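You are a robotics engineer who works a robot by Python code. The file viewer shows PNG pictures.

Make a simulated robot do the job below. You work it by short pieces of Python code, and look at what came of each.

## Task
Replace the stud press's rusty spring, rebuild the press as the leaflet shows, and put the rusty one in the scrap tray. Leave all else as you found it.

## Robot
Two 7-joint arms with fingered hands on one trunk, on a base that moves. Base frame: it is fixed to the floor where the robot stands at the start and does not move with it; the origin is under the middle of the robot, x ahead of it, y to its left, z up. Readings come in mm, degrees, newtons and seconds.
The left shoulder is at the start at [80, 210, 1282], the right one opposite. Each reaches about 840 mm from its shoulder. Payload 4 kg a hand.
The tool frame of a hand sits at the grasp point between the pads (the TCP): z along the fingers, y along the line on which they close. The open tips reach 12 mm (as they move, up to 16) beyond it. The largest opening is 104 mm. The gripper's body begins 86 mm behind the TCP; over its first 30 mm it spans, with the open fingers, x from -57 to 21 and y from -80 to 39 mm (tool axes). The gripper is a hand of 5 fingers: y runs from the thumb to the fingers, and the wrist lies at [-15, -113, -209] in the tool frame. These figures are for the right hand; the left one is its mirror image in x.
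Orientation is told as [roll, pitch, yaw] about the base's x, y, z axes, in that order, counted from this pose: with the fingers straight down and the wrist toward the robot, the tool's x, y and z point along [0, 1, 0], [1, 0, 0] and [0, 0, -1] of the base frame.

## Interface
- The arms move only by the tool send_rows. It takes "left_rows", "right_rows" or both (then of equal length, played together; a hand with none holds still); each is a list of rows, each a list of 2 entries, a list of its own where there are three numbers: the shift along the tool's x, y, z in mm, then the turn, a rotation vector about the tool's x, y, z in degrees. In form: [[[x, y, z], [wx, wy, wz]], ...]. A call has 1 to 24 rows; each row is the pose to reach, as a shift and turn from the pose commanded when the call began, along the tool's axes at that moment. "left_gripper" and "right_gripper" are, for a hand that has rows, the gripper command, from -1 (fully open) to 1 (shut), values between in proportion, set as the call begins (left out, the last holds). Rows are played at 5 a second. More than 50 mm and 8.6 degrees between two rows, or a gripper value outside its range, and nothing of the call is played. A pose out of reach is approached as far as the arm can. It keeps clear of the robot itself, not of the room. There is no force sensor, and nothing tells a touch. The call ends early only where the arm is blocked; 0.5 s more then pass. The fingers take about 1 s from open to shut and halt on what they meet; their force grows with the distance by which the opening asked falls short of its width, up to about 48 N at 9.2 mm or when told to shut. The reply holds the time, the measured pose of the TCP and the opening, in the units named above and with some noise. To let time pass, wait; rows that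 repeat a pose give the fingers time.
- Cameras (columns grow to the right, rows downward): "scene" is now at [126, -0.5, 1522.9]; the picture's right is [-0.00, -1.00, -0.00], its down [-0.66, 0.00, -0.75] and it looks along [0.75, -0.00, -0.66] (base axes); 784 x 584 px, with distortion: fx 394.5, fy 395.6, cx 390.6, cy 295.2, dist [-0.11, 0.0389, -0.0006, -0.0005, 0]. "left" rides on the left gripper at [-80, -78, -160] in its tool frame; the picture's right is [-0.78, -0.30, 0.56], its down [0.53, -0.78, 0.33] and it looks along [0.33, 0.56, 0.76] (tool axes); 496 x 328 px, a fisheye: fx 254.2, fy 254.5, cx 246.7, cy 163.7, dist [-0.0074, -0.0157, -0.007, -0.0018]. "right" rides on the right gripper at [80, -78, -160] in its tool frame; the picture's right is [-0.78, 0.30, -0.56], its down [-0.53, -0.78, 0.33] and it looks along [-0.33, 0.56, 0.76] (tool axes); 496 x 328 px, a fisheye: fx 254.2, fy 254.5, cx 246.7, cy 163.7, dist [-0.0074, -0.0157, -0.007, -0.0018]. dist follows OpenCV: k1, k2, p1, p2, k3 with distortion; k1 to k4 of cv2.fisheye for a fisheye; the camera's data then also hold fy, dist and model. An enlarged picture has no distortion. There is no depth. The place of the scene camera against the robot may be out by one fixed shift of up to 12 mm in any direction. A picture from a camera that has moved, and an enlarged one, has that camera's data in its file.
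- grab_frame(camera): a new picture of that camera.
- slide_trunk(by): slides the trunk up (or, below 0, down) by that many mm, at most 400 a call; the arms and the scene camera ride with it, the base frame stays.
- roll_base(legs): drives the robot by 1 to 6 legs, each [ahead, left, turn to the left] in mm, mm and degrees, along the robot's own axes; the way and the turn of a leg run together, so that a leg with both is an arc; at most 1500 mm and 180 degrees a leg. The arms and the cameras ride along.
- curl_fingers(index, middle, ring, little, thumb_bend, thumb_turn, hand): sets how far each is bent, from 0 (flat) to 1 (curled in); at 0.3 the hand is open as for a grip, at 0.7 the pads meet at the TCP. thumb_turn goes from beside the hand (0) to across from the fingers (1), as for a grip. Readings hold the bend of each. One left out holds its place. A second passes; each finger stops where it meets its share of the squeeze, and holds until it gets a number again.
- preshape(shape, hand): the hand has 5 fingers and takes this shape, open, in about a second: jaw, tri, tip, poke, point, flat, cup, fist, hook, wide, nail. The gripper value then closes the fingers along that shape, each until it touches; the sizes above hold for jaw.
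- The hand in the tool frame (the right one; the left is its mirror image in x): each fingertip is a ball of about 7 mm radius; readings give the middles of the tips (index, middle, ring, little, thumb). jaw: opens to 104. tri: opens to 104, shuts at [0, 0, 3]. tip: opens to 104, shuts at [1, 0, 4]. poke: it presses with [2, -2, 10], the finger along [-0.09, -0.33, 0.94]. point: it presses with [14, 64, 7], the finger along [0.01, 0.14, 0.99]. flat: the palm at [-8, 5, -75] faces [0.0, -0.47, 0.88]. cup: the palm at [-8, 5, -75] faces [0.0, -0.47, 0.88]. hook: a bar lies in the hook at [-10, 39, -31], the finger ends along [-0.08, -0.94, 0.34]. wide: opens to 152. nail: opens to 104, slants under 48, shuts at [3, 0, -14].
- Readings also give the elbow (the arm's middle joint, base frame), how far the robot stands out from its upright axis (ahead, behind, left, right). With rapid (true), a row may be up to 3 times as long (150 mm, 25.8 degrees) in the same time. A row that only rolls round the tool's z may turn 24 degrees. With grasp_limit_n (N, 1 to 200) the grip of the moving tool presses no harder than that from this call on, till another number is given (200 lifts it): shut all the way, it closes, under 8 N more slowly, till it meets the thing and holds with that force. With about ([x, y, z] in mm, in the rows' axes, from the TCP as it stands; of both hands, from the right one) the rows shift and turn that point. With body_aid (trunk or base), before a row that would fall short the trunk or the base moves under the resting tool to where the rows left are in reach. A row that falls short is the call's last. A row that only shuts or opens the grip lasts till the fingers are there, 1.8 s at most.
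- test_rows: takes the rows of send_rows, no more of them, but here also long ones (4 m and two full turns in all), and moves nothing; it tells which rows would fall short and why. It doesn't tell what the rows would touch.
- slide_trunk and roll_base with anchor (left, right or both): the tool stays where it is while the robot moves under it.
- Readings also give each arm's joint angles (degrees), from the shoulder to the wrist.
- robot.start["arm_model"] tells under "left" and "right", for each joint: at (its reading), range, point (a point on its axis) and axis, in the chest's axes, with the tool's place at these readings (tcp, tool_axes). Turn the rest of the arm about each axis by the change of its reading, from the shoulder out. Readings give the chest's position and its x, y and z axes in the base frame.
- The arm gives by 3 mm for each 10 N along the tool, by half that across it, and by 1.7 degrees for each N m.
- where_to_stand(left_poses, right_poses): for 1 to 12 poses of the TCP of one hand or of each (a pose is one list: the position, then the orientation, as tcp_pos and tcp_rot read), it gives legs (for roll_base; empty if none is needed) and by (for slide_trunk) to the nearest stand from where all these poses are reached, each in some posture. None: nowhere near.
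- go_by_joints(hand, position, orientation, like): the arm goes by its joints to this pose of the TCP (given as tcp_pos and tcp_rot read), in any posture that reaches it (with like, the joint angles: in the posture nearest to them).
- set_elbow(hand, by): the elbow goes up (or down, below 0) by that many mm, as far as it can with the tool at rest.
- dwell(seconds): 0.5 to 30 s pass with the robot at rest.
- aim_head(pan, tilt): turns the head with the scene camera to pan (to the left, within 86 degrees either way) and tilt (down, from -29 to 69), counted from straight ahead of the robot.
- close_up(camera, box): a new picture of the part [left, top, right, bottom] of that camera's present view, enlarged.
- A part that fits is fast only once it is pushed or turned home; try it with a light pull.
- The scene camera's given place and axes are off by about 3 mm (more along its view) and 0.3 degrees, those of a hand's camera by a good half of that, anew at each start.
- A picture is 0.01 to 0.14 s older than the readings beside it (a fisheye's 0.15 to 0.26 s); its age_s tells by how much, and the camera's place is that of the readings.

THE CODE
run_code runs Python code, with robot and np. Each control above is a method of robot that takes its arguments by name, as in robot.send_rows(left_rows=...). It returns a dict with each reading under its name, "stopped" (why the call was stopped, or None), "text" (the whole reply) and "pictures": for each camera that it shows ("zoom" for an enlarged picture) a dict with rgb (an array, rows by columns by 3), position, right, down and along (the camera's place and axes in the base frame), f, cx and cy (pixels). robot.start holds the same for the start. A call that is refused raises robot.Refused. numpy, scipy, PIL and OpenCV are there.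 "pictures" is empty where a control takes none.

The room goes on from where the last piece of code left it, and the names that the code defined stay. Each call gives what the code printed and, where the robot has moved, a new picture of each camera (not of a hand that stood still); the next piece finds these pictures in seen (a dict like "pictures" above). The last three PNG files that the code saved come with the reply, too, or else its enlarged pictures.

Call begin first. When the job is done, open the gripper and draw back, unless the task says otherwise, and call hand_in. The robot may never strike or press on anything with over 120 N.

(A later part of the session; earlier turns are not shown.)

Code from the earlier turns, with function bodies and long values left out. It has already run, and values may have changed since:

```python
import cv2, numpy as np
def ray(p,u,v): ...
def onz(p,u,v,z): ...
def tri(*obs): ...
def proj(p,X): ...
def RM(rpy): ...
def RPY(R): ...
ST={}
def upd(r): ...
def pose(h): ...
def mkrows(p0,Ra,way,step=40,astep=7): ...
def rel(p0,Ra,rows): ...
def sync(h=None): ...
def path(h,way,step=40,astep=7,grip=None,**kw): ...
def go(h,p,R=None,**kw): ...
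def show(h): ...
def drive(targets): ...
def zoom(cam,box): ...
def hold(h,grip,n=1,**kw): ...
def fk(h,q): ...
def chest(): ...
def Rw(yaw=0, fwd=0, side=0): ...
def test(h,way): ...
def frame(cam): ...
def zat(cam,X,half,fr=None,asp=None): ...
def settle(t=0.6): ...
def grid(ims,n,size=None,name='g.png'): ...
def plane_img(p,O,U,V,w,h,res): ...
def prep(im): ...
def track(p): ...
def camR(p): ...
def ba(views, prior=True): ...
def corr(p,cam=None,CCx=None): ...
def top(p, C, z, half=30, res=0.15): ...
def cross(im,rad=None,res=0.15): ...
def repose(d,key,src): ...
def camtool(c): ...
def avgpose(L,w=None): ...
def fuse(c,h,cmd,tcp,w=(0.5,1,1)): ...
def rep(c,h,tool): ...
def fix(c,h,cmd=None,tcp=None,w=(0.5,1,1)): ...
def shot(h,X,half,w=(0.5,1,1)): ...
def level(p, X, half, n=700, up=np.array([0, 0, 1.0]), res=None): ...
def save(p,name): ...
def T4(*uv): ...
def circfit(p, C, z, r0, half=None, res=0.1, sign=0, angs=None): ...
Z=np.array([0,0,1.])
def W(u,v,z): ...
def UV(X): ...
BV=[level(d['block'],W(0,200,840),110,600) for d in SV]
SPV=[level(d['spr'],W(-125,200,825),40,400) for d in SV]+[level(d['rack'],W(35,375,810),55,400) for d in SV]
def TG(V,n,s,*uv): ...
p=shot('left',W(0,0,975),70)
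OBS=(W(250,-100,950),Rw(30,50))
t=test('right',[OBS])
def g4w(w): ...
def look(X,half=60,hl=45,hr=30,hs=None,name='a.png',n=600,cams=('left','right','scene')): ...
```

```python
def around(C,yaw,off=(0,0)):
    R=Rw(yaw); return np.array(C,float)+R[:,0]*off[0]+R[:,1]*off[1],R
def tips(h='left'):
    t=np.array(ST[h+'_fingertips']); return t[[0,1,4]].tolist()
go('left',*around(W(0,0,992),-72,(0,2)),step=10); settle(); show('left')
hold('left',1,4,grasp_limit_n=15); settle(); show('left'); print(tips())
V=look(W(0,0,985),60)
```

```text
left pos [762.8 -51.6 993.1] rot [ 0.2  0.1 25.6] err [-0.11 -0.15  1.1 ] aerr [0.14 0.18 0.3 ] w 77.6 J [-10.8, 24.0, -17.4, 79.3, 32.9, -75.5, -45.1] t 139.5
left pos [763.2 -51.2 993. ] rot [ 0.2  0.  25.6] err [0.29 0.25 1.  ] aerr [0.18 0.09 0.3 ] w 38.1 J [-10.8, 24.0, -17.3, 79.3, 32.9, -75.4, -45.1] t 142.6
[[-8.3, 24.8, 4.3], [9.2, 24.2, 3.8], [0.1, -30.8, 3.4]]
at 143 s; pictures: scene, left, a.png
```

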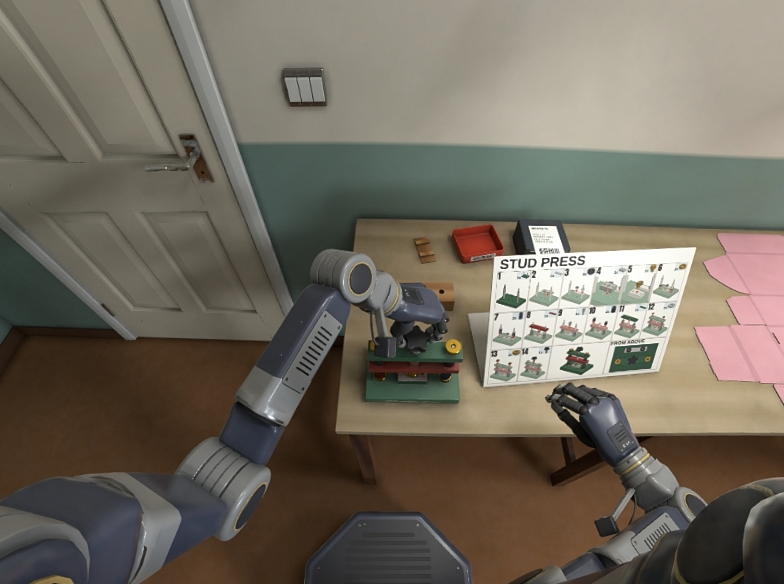

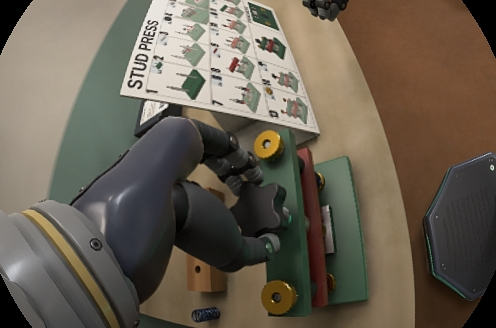

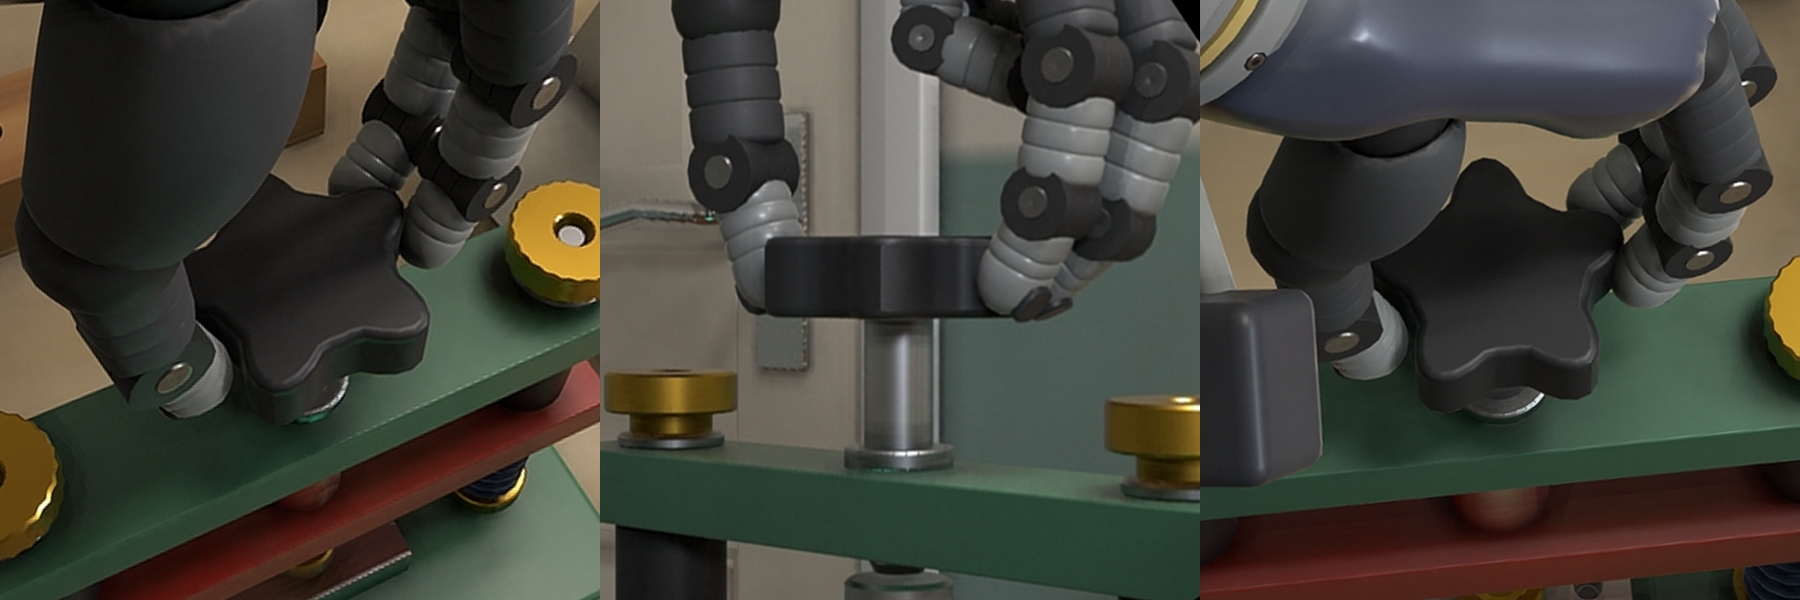

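```python
def arc(C,y0,y1,off=(0,0),dz=0,da=6,**kw):
    n=int(np.ceil(abs(y1-y0)/da))
    way=[around(np.array(C)+Z*dz*i/n,y0+(y1-y0)*i/n,off) for i in range(1,n+1)]
    return path('left',way,astep=8.5,**kw)
arc(W(0,0,992),-72,-36,(0,2),da=4); settle(); show('left'); print(tips())
V=look(W(0,0,975),60)
```

```text
left pos [761.6 -50.  993.9] rot [ 0.   0.2 61.6] err [-0.46  0.55  1.9 ] aerr [-0.18  0.1   0.3 ] w 37.2 J [-18.6, 16.9, -16.8, 88.4, 5.4, -67.6, -0.8] t 145.5
[[-8.3, 24.8, 4.3], [9.5, 22.9, 3.5], [-1.7, -30.7, 3.4]]
at 146 s; pictures: scene, left, a.png
```

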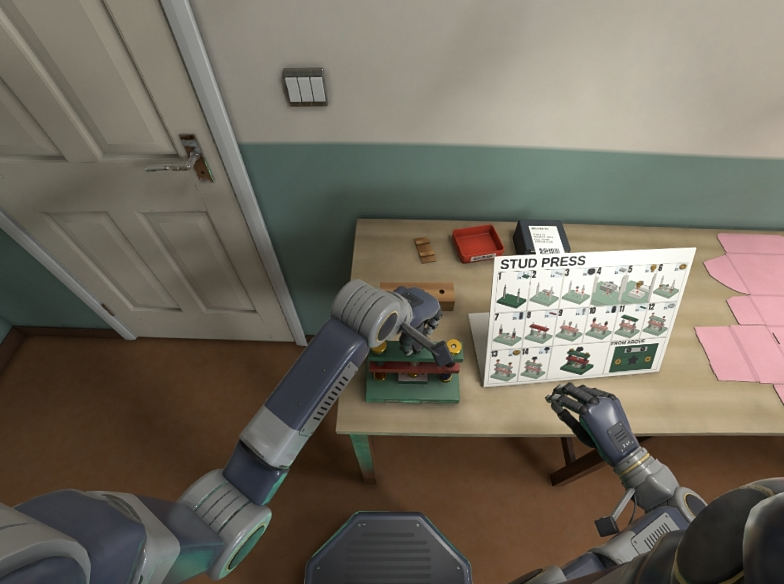

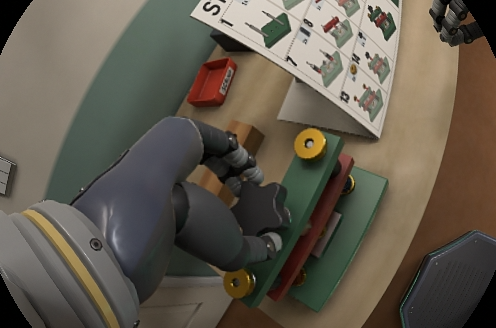

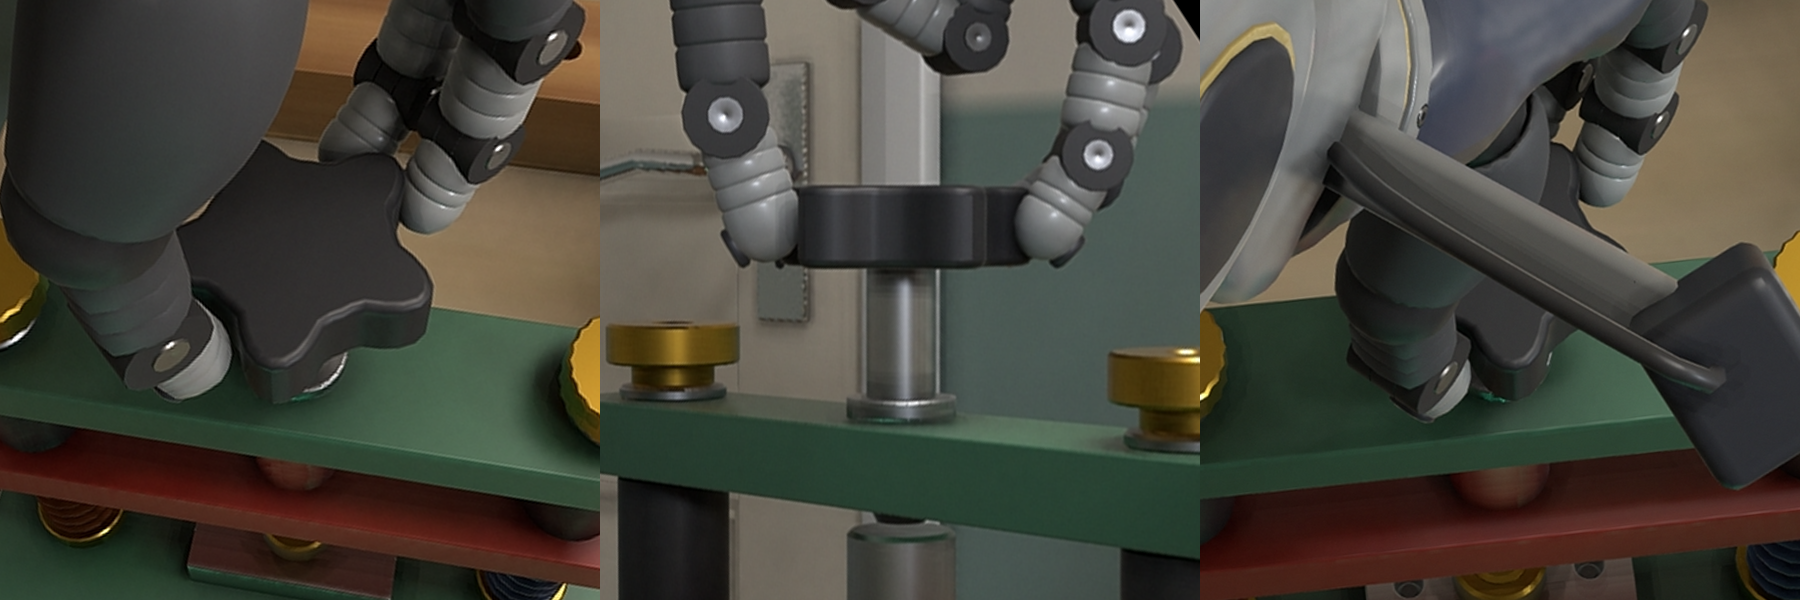

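```python
arc(W(0,0,992),-36,36,(0,2),dz=0.4); settle(); show('left'); print(tips())
def side(X,half=40,n=500):
    fr=frame('right'); D=np.linalg.norm(np.array(X)-fr['position'])
    return level(fix(zat('right',X,max(half*1.2/D*fr['f'],20),fr),'right'),X,half,n)
s1=side(W(0,0,965))
hold('left',g4w(68),3)
arc(W(0,0,992.5),36,-108,(0,2),da=8); settle(); show('left')
s2=side(W(0,0,965))
hold('left',1,4); print(tips())
arc(W(0,0,992.5),-108,36,(0,2),dz=0.6); settle(); show('left'); print(tips())
s3=side(W(0,0,965))
grid([s1,s2,s3],3,None,'a.png')
```

```text
left pos [759.5 -50.1 994.3] rot [  0.   -0.1 133.6] err [-0.23  0.74  1.9 ] aerr [0.07 0.07 0.3 ] w 37.7 J [-39.7, 29.5, -14.0, 71.5, -30.5, -97.1, 82.5] t 148.9
[[-8.3, 24.8, 4.3], [9.4, 22.6, 4.2], [-0.4, -31.2, 3.1]]
left pos [764.  -51.5 993.9] rot [  0.2   0.  -10.7] err [0.93 1.17 1.4 ] aerr [ 0.2  -0.04  0.  ] w 68.0 J [-10.1, 37.6, -20.1, 60.3, 48.7, -89.6, -79.7] t 155.2
[[-10.5, 25.5, 3.7], [9.3, 23.6, 4.2], [-0.2, -30.2, 3.2]]
left pos [758.8 -50.5 993.6] rot [  0.   -0.2 133.3] err [-0.93  0.34  0.5 ] aerr [ 0.15  0.14 -0.  ] w 37.5 J [-39.7, 29.5, -14.0, 71.6, -30.6, -97.0, 82.3] t 163.1
[[-8.6, 26.3, 3.6], [8.9, 23.6, 4.0], [1.3, -29.9, 3.7]]
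at 163 s; pictures: scene, left, a.png
```

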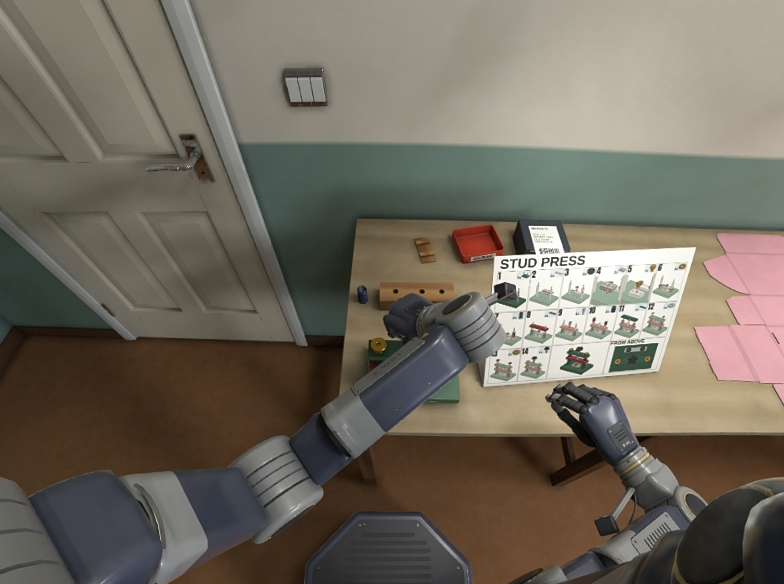

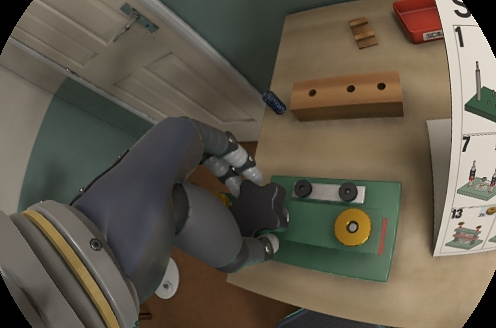

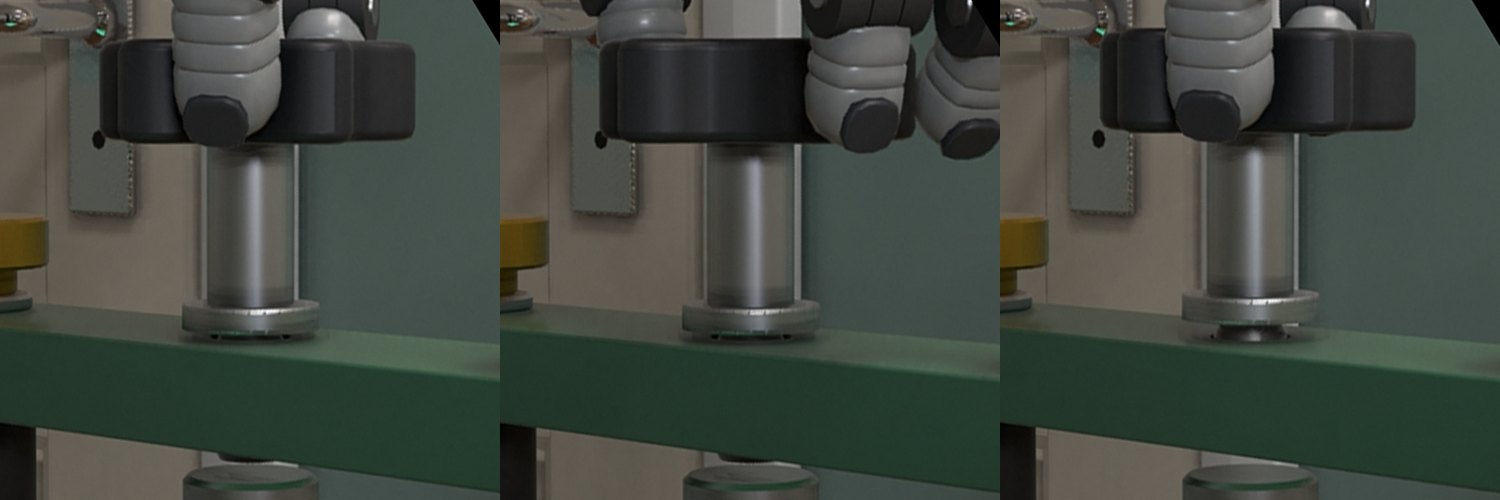

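```python
kturn=252
ims=[]
def kstroke():
    global kturn
    z=991.5+kturn/90
    hold('left',g4w(68),3)
    arc(W(0,0,z),36,-108,(0,2),da=8)
    hold('left',1,4)
    arc(W(0,0,z),-108,36,(0,2),dz=1.6); kturn+=144
    settle(); a=side(W(0,0,965))
    go('left',*around(W(0,0,z+1.6+2),36,(0,2))); settle(); b=side(W(0,0,965))
    show('left'); print(kturn,tips())
    return a,b
a,b=kstroke(); grid([a,b],2,None,'a.png')
```

```text
left pos [759.  -50.1 997.9] rot [  0.1   0.  133.5] err [-0.73  0.74  0.  ] aerr [-0.07  0.07  0.2 ] w 38.0 J [-38.9, 29.9, -15.4, 71.8, -29.8, -97.9, 82.5] t 178.0
396 [[-8.9, 26.5, 4.2], [10.5, 23.6, 3.2], [0.2, -30.1, 3.1]]
at 178 s; pictures: scene, a.png
```

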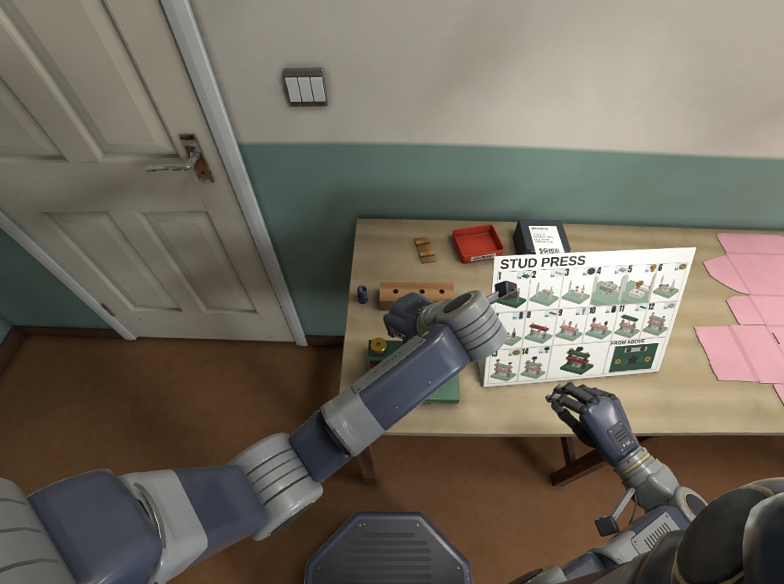

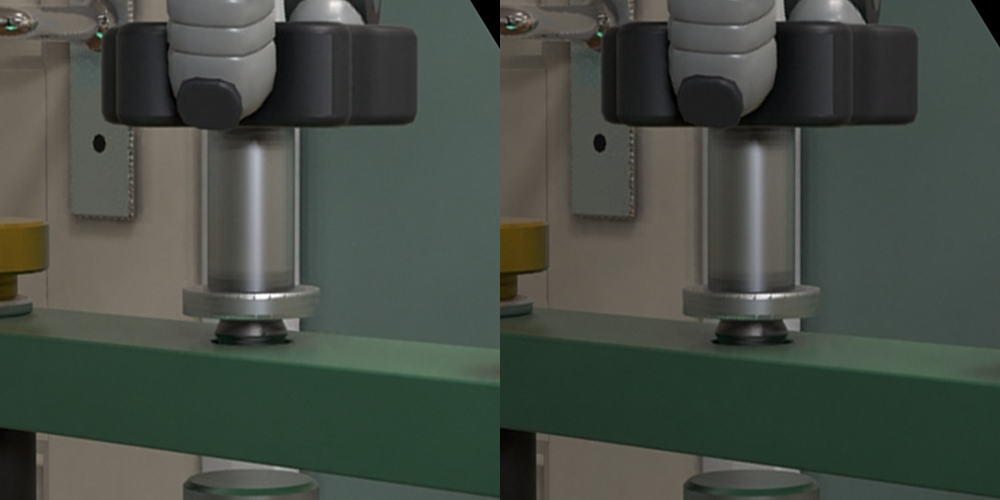

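```python
a,b=kstroke(); grid([a,b],2,None,'a.png')
```

```text
left pos [759.9 -52.2 998.4] rot [  0.2  -0.2 133.3] err [ 0.17 -1.36 -1.1 ] aerr [0.01 0.28 0.  ] w 38.4 J [-39.1, 29.7, -15.1, 72.2, -30.1, -98.0, 82.3] t 192.7
540 [[-9.2, 25.4, 4.0], [9.0, 23.4, 3.6], [0.4, -30.7, 2.5]]
at 193 s; pictures: scene, a.png
```

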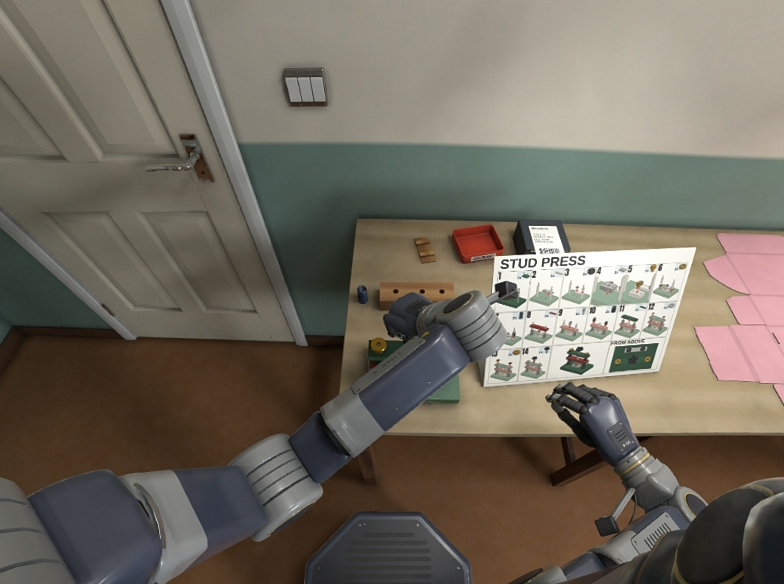

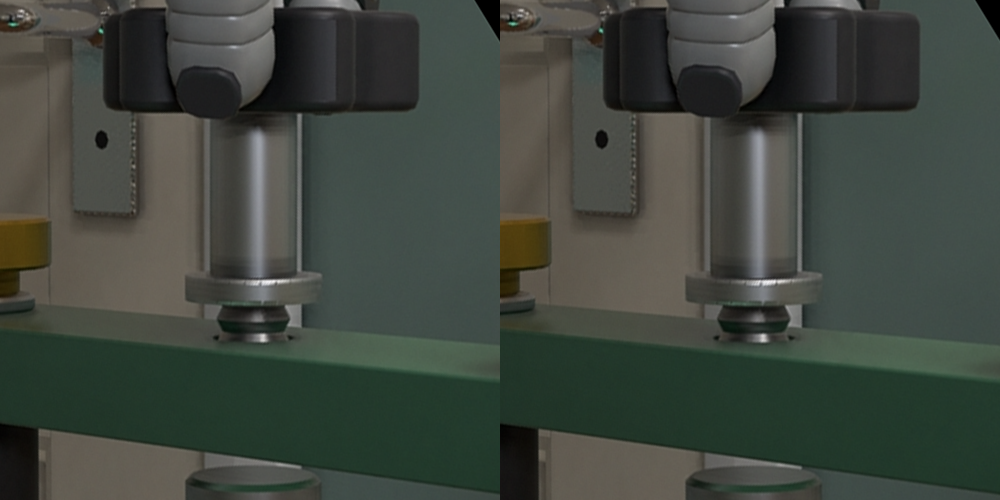

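```python
def shift(a,b,box,m=25):
    x0,y0,x1,y1=box; ga=cv2.cvtColor(a['rgb'],cv2.COLOR_RGB2GRAY); gb=cv2.cvtColor(b['rgb'],cv2.COLOR_RGB2GRAY)
    gb=cv2.copyMakeBorder(gb,m,m,m,m,cv2.BORDER_REPLICATE)
    r=cv2.matchTemplate(gb[y0:y1+2*m,x0:x1+2*m],ga[y0:y1,x0:x1],cv2.TM_CCOEFF_NORMED)
    _,mx,_,loc=cv2.minMaxLoc(r); return loc[0]-m,loc[1]-m,round(mx,2)
ims=[]
for i in range(3):
    a,b=kstroke(); ims+=[a,b]
    yc=int(288-(kturn-540)/90/0.16)
    s=shift(a,b,(175,yc-25,330,yc+22)); s0=shift(a,b,(0,300,170,450)); print(s,s0)
    if s[1]-s0[1]<=-5: break
grid(ims,2,None,'a.png')
```

```text
left pos [ 759.4  -52.9 1001.4] rot [  0.1   0.  133.4] err [-0.33 -2.06  0.3 ] aerr [-0.07  0.07  0.1 ] w 38.5 J [-38.3, 30.0, -16.2, 72.4, -29.4, -98.4, 82.4] t 207.3
684 [[-8.9, 25.9, 3.9], [8.4, 23.3, 3.7], [0.2, -30.7, 3.0]]
(-1, 0, 0.99) (-1, 0, 1.0)
left pos [ 759.3  -50.6 1002.9] rot [  0.1  -0.1 133.4] err [-0.43  0.24  0.2 ] aerr [0.   0.14 0.1 ] w 38.2 J [-38.5, 30.0, -15.8, 72.6, -29.6, -98.5, 82.0] t 222.0
828 [[-9.3, 24.5, 3.9], [8.1, 23.2, 4.2], [-0.6, -31.2, 3.2]]
(0, 0, 1.0) (0, 0, 1.0)
left pos [ 759.   -50.3 1004.7] rot [  0.   -0.2 133.5] err [-0.73  0.54  0.4 ] aerr [0.15 0.14 0.2 ] w 37.8 J [-37.8, 30.3, -17.1, 72.7, -29.1, -99.0, 82.6] t 236.8
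972 [[-9.4, 26.2, 3.8], [9.3, 23.5, 3.4], [0.8, -30.0, 3.0]]
(1, 1, 0.98) (0, 1, 1.0)
at 237 s; pictures: scene, left, a.png
```

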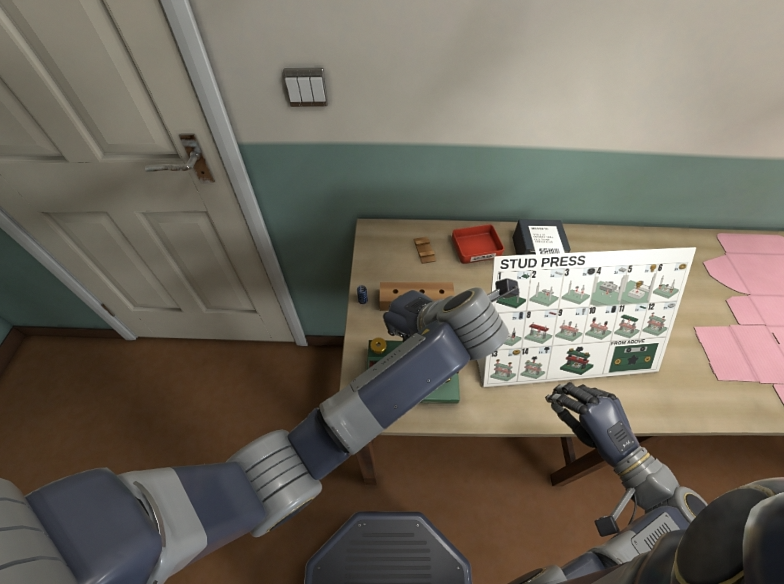

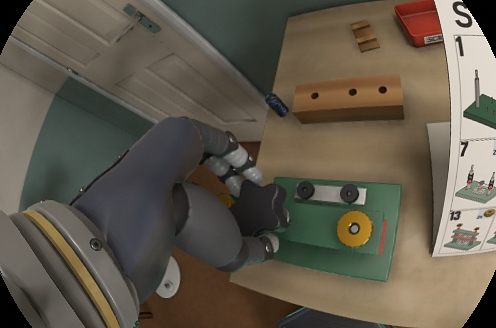

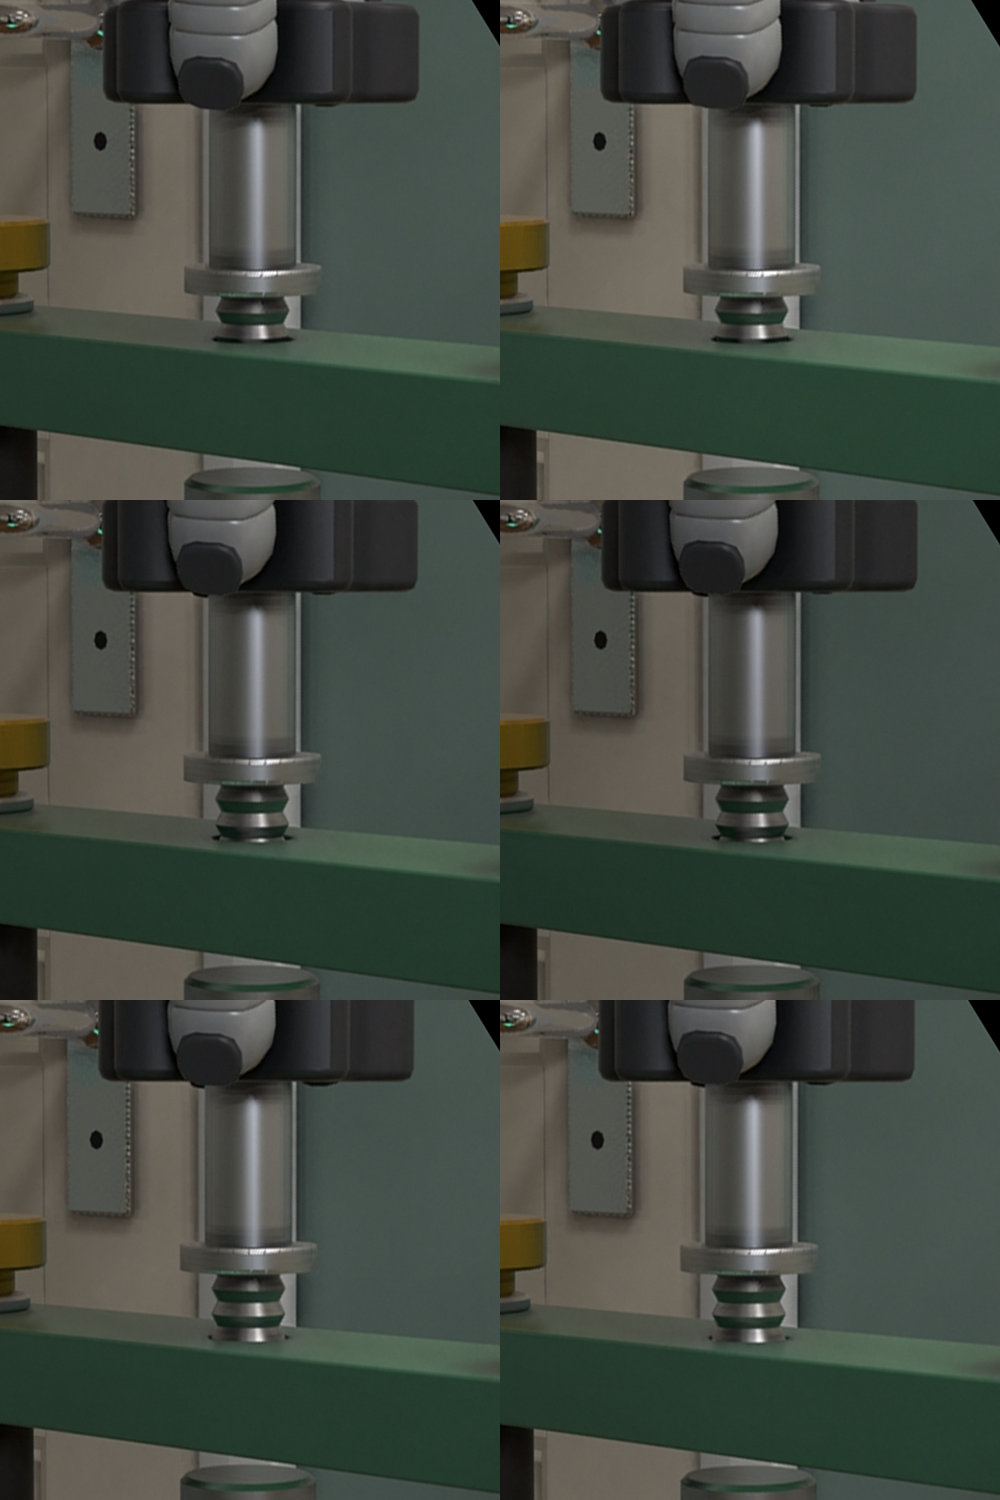

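```python
a,b=kstroke()
yc=int(288-(kturn-540)/90/0.16)
print(shift(a,b,(175,yc-25,330,yc+22)),shift(a,b,(0,300,170,450)))
grid([a,b],2,None,'a.png')
```

```text
left pos [ 760.   -51.6 1003.8] rot [  0.3   0.  133.3] err [ 0.27 -0.76 -2.1 ] aerr [-0.21  0.22 -0.  ] w 37.7 J [-38.1, 30.4, -16.4, 72.7, -29.2, -99.3, 81.9] t 251.8
1116 [[-8.8, 25.1, 3.3], [8.5, 22.5, 4.4], [0.9, -29.9, 3.6]]
(0, 0, 0.99) (0, 0, 1.0)
at 252 s; pictures: scene, a.png
```

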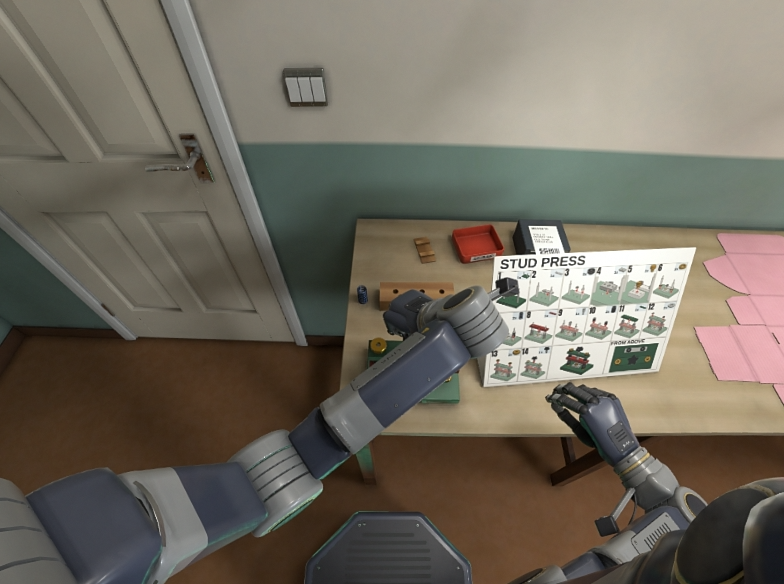

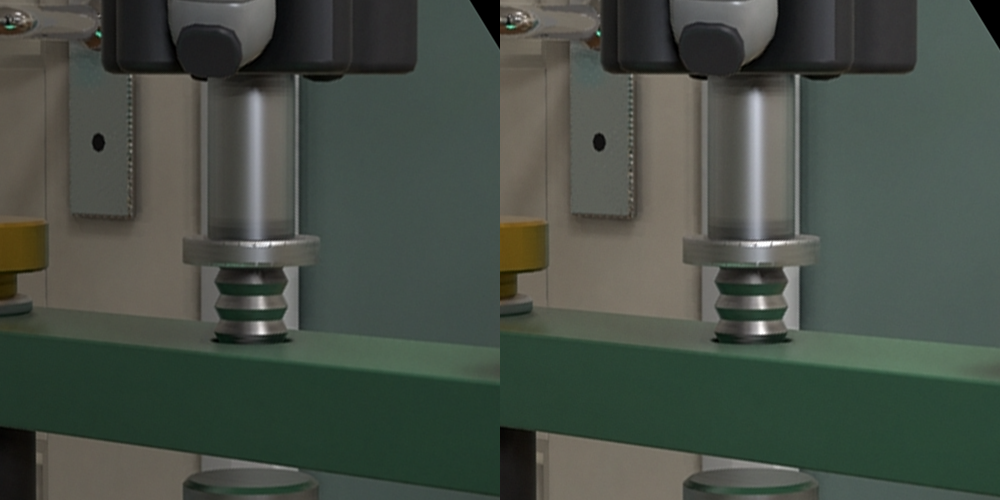

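```python
a,b=kstroke()
yc=int(288-(kturn-540)/90/0.16)
print(shift(a,b,(175,yc-25,330,yc+22)),shift(a,b,(0,300,170,450)))
grid([a,b],2,None,'a.png')
```

```text
left pos [ 759.1  -51.6 1007.7] rot [  0.1   0.  133.4] err [-0.63 -0.76  0.2 ] aerr [-0.07  0.07  0.1 ] w 37.9 J [-37.1, 30.4, -17.8, 73.3, -28.5, -99.7, 82.1] t 267.2
1260 [[-9.0, 26.0, 3.9], [9.9, 23.1, 4.0], [0.0, -30.2, 2.6]]
(-1, 0, 0.99) (-1, 0, 1.0)
at 267 s; pictures: scene, a.png
```

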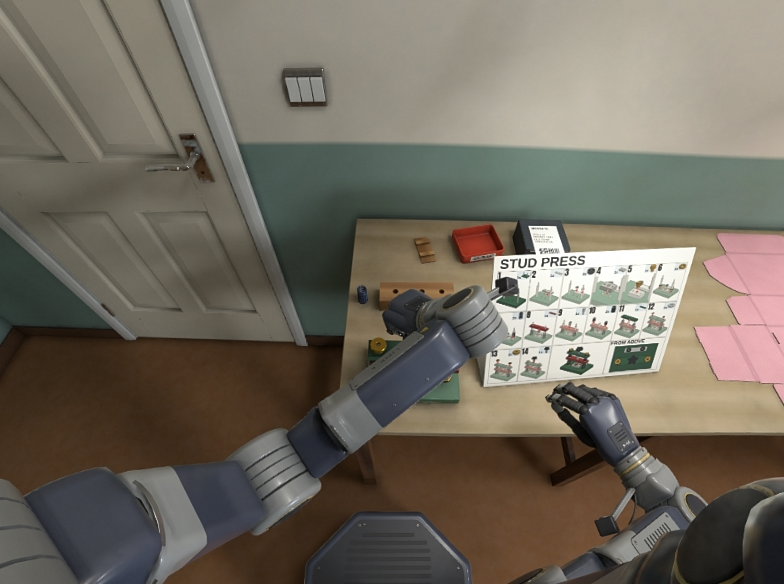

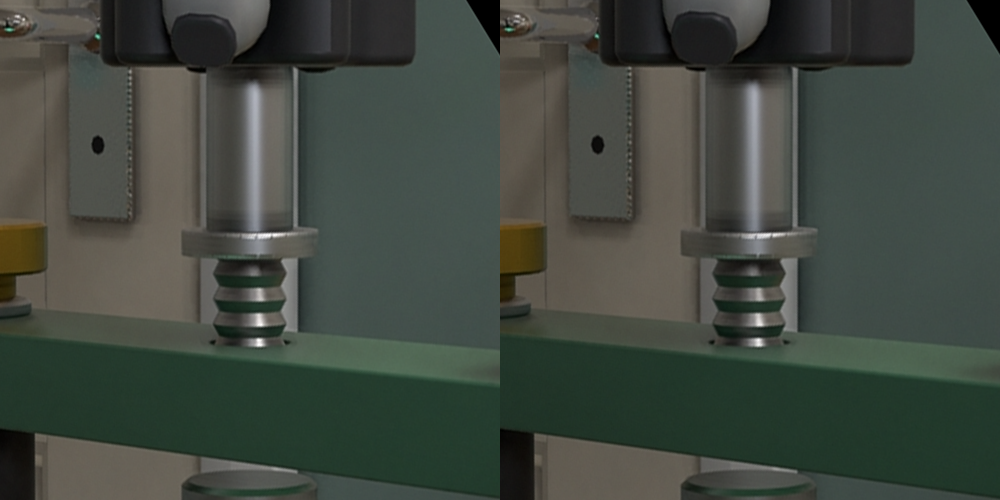

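```python
z=991.5+kturn/90
go('left',*around(W(0,0,z+4),36,(0,2))); settle(); c=side(W(0,0,965)); show('left')
s=shift(a,c,(175,yc-25,330,yc+22),m=35); s0=shift(a,c,(0,300,170,450)); print(s,s0)
ims=[a,c]
if s[1]-s0[1]>-4:
    go('left',*around(W(0,0,z),36,(0,2)))
    a,b=kstroke(); ims+=[a,b]
grid(ims,2,None,'a.png')
```

```text
left pos [ 758.9  -52.  1006.3] rot [  0.4   0.1 133.4] err [-0.83 -1.16 -3.2 ] aerr [-0.35  0.22  0.1 ] w 37.9 J [-37.1, 30.4, -17.8, 73.5, -28.5, -99.9, 82.0] t 268.2
(0, 0, 0.98) (0, 0, 1.0)
left pos [ 759.2  -51.3 1009.4] rot [  0.   -0.2 133.2] err [-0.53 -0.46  0.3 ] aerr [ 0.15  0.14 -0.1 ] w 37.9 J [-36.7, 30.6, -18.6, 73.5, -28.3, -99.9, 82.1] t 283.4
1404 [[-8.5, 24.4, 3.7], [9.7, 24.5, 3.2], [0.1, -31.6, 2.6]]
at 283 s; pictures: scene, a.png
```

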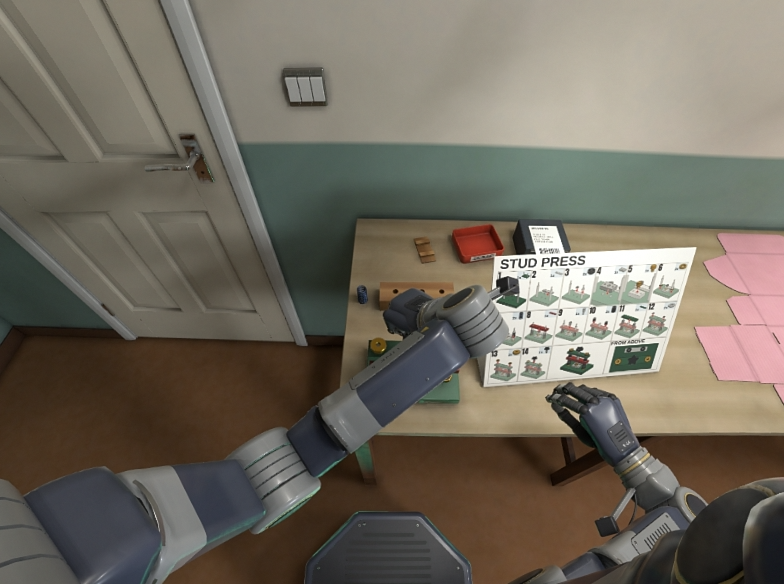

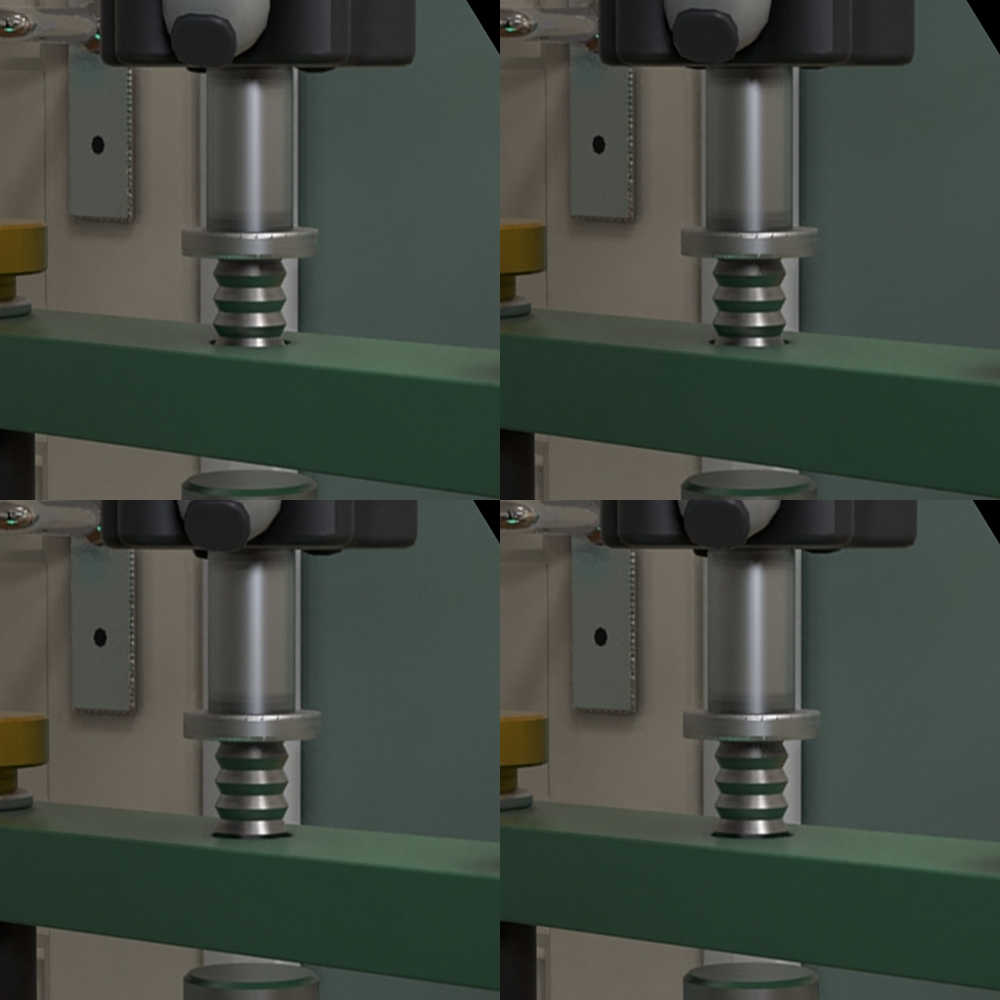

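```python
z=991.5+kturn/90; yc=int(288-(kturn-540)/90/0.16)
go('left',*around(W(0,0,z+4),36,(0,2))); settle(); c=side(W(0,0,965)); show('left')
s=shift(a,c,(175,yc-25,330,yc+22),m=35); s0=shift(a,c,(0,300,170,450)); print(s,s0)
ims=[a,c]
if s[1]-s0[1]>-4:
    go('left',*around(W(0,0,z),36,(0,2)))
    a,b=kstroke(); ims+=[a,b]
grid(ims,2,None,'a.png')
```

```text
left pos [ 759.7  -51.4 1008.8] rot [  0.   -0.2 133.1] err [-0.03 -0.56 -2.3 ] aerr [ 0.15  0.14 -0.2 ] w 37.8 J [-36.8, 30.5, -18.6, 73.7, -28.3, -100.0, 82.0] t 284.4
(-4, 1, 0.98) (-4, 0, 1.0)
left pos [ 759.1  -49.8 1009.7] rot [ -0.1  -0.1 133.2] err [-0.63  1.04 -1.  ] aerr [ 0.14 -0.   -0.1 ] w 38.2 J [-36.6, 30.7, -19.0, 73.8, -28.1, -100.1, 82.2] t 299.8
1548 [[-7.7, 25.4, 3.9], [8.7, 24.9, 3.9], [0.2, -30.0, 3.3]]
at 300 s; pictures: scene, a.png
```

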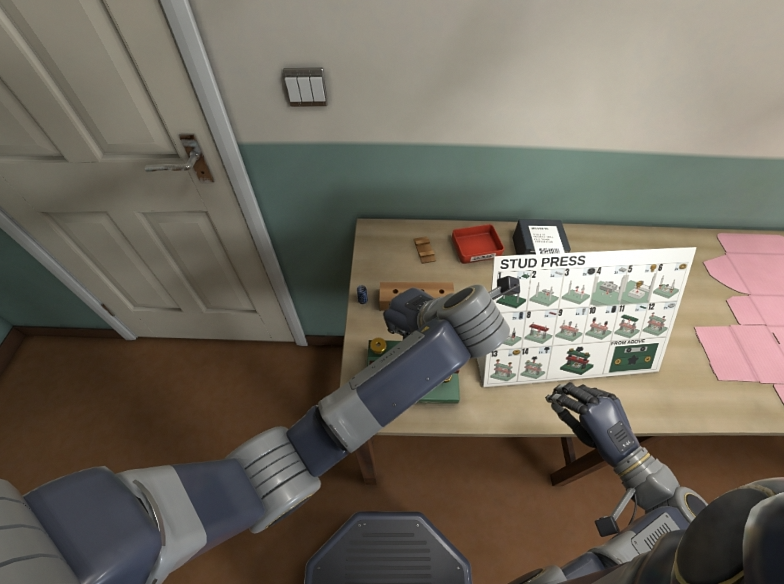

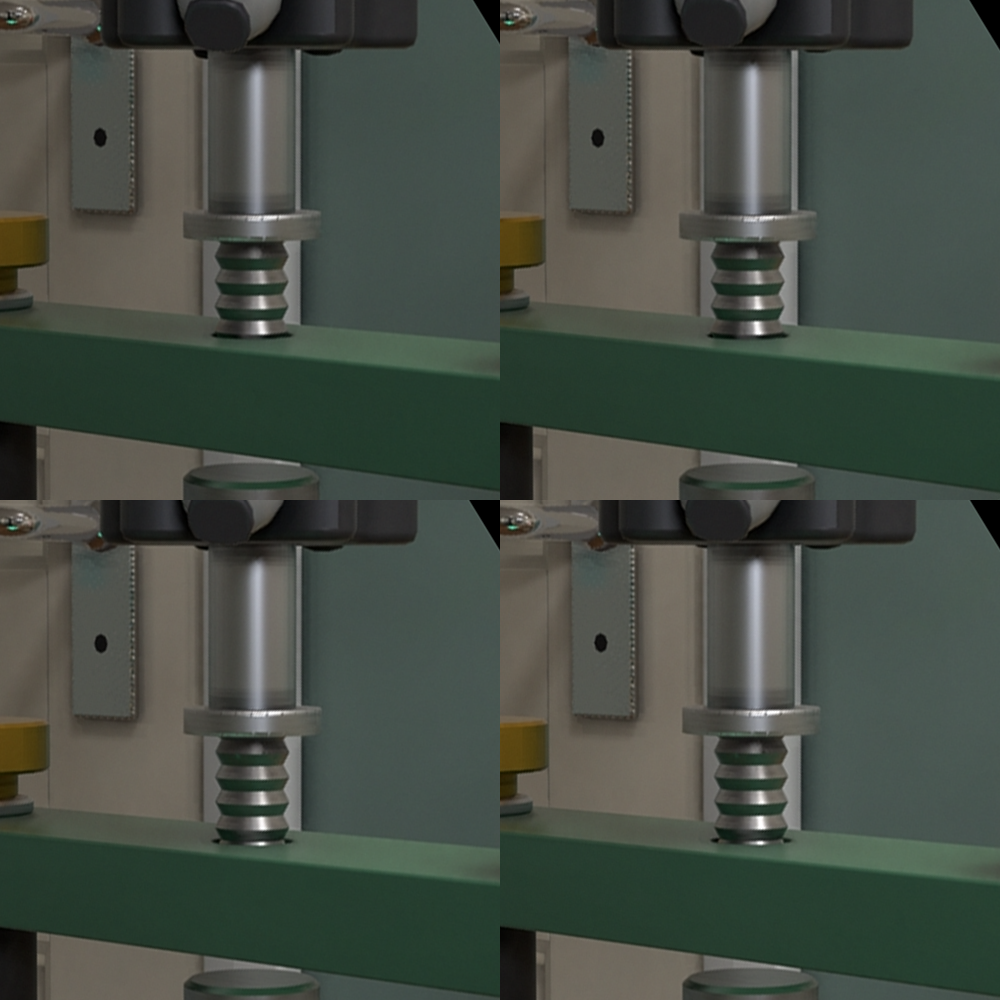

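```python
def knext():
    global a,b
    z=991.5+kturn/90; yc=int(288-(kturn-540)/90/0.16)
    go('left',*around(W(0,0,z+4),36,(0,2))); settle(); c=side(W(0,0,965)); show('left')
    s=shift(a,c,(175,yc-25,330,yc+22),m=35); s0=shift(a,c,(0,300,170,450)); print(s,s0)
    ims=[a,c]
    if s[1]-s0[1]>-4:
        go('left',*around(W(0,0,z),36,(0,2)))
        a,b=kstroke(); ims+=[a,b]
    grid(ims,2,None,'a.png')
knext()
```

```text
left pos [ 761.   -51.5 1009.1] rot [  0.2   0.  133.3] err [ 1.27 -0.66 -3.6 ] aerr [-0.14  0.15 -0.  ] w 38.2 J [-36.7, 30.9, -18.9, 73.7, -28.0, -100.5, 82.1] t 301.0
(0, -2, 0.99) (0, -2, 1.0)
left pos [ 759.8  -50.4 1012. ] rot [  0.   -0.2 133.4] err [ 0.07  0.44 -0.3 ] aerr [0.15 0.14 0.1 ] w 37.5 J [-36.2, 30.9, -19.4, 73.6, -27.8, -100.4, 82.2] t 316.9
1692 [[-7.7, 25.7, 3.5], [9.4, 23.0, 4.5], [-1.4, -29.8, 3.5]]
at 317 s; pictures: scene, a.png
```

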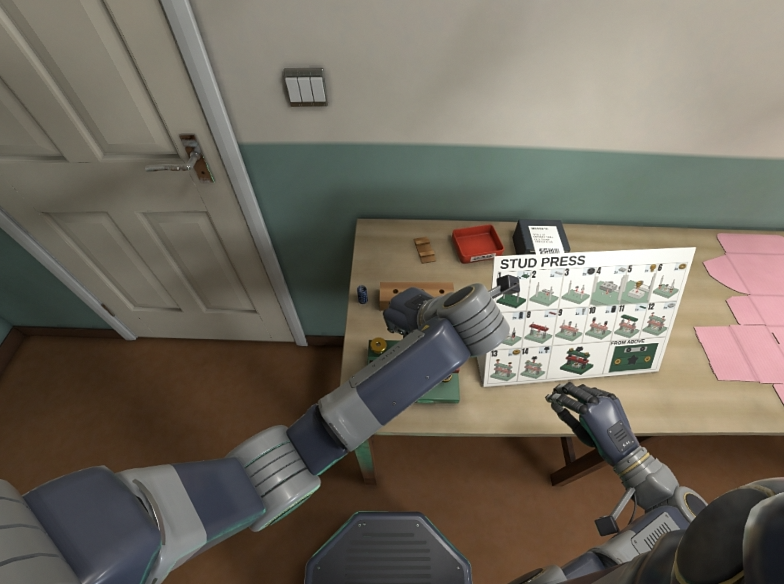

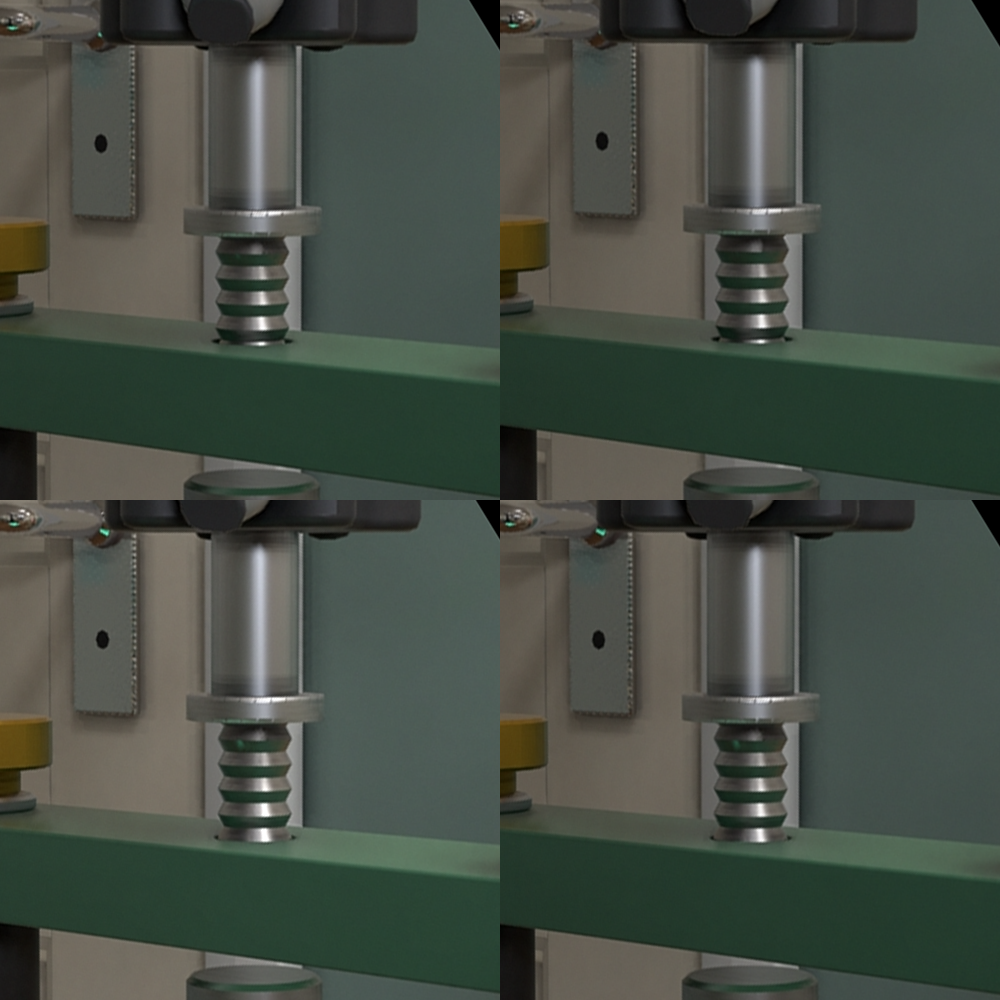

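```python
knext()
```

```text
left pos [ 759.5  -51.8 1011.3] rot [  0.2  -0.1 133.4] err [-0.23 -0.96 -3.  ] aerr [-0.06  0.21  0.1 ] w 37.2 J [-36.3, 31.0, -19.3, 73.6, -27.8, -100.7, 82.3] t 318.0
(-4, 1, 0.98) (-4, 1, 1.0)
left pos [ 760.6  -50.  1012.9] rot [  0.1   0.  133.2] err [ 0.87  0.84 -1.  ] aerr [-0.07  0.07 -0.1 ] w 38.1 J [-36.0, 31.4, -19.8, 73.6, -27.4, -100.7, 82.2] t 334.0
1836 [[-7.7, 27.2, 4.1], [8.6, 24.2, 4.1], [-1.9, -30.2, 3.4]]
at 334 s; pictures: scene, a.png
```

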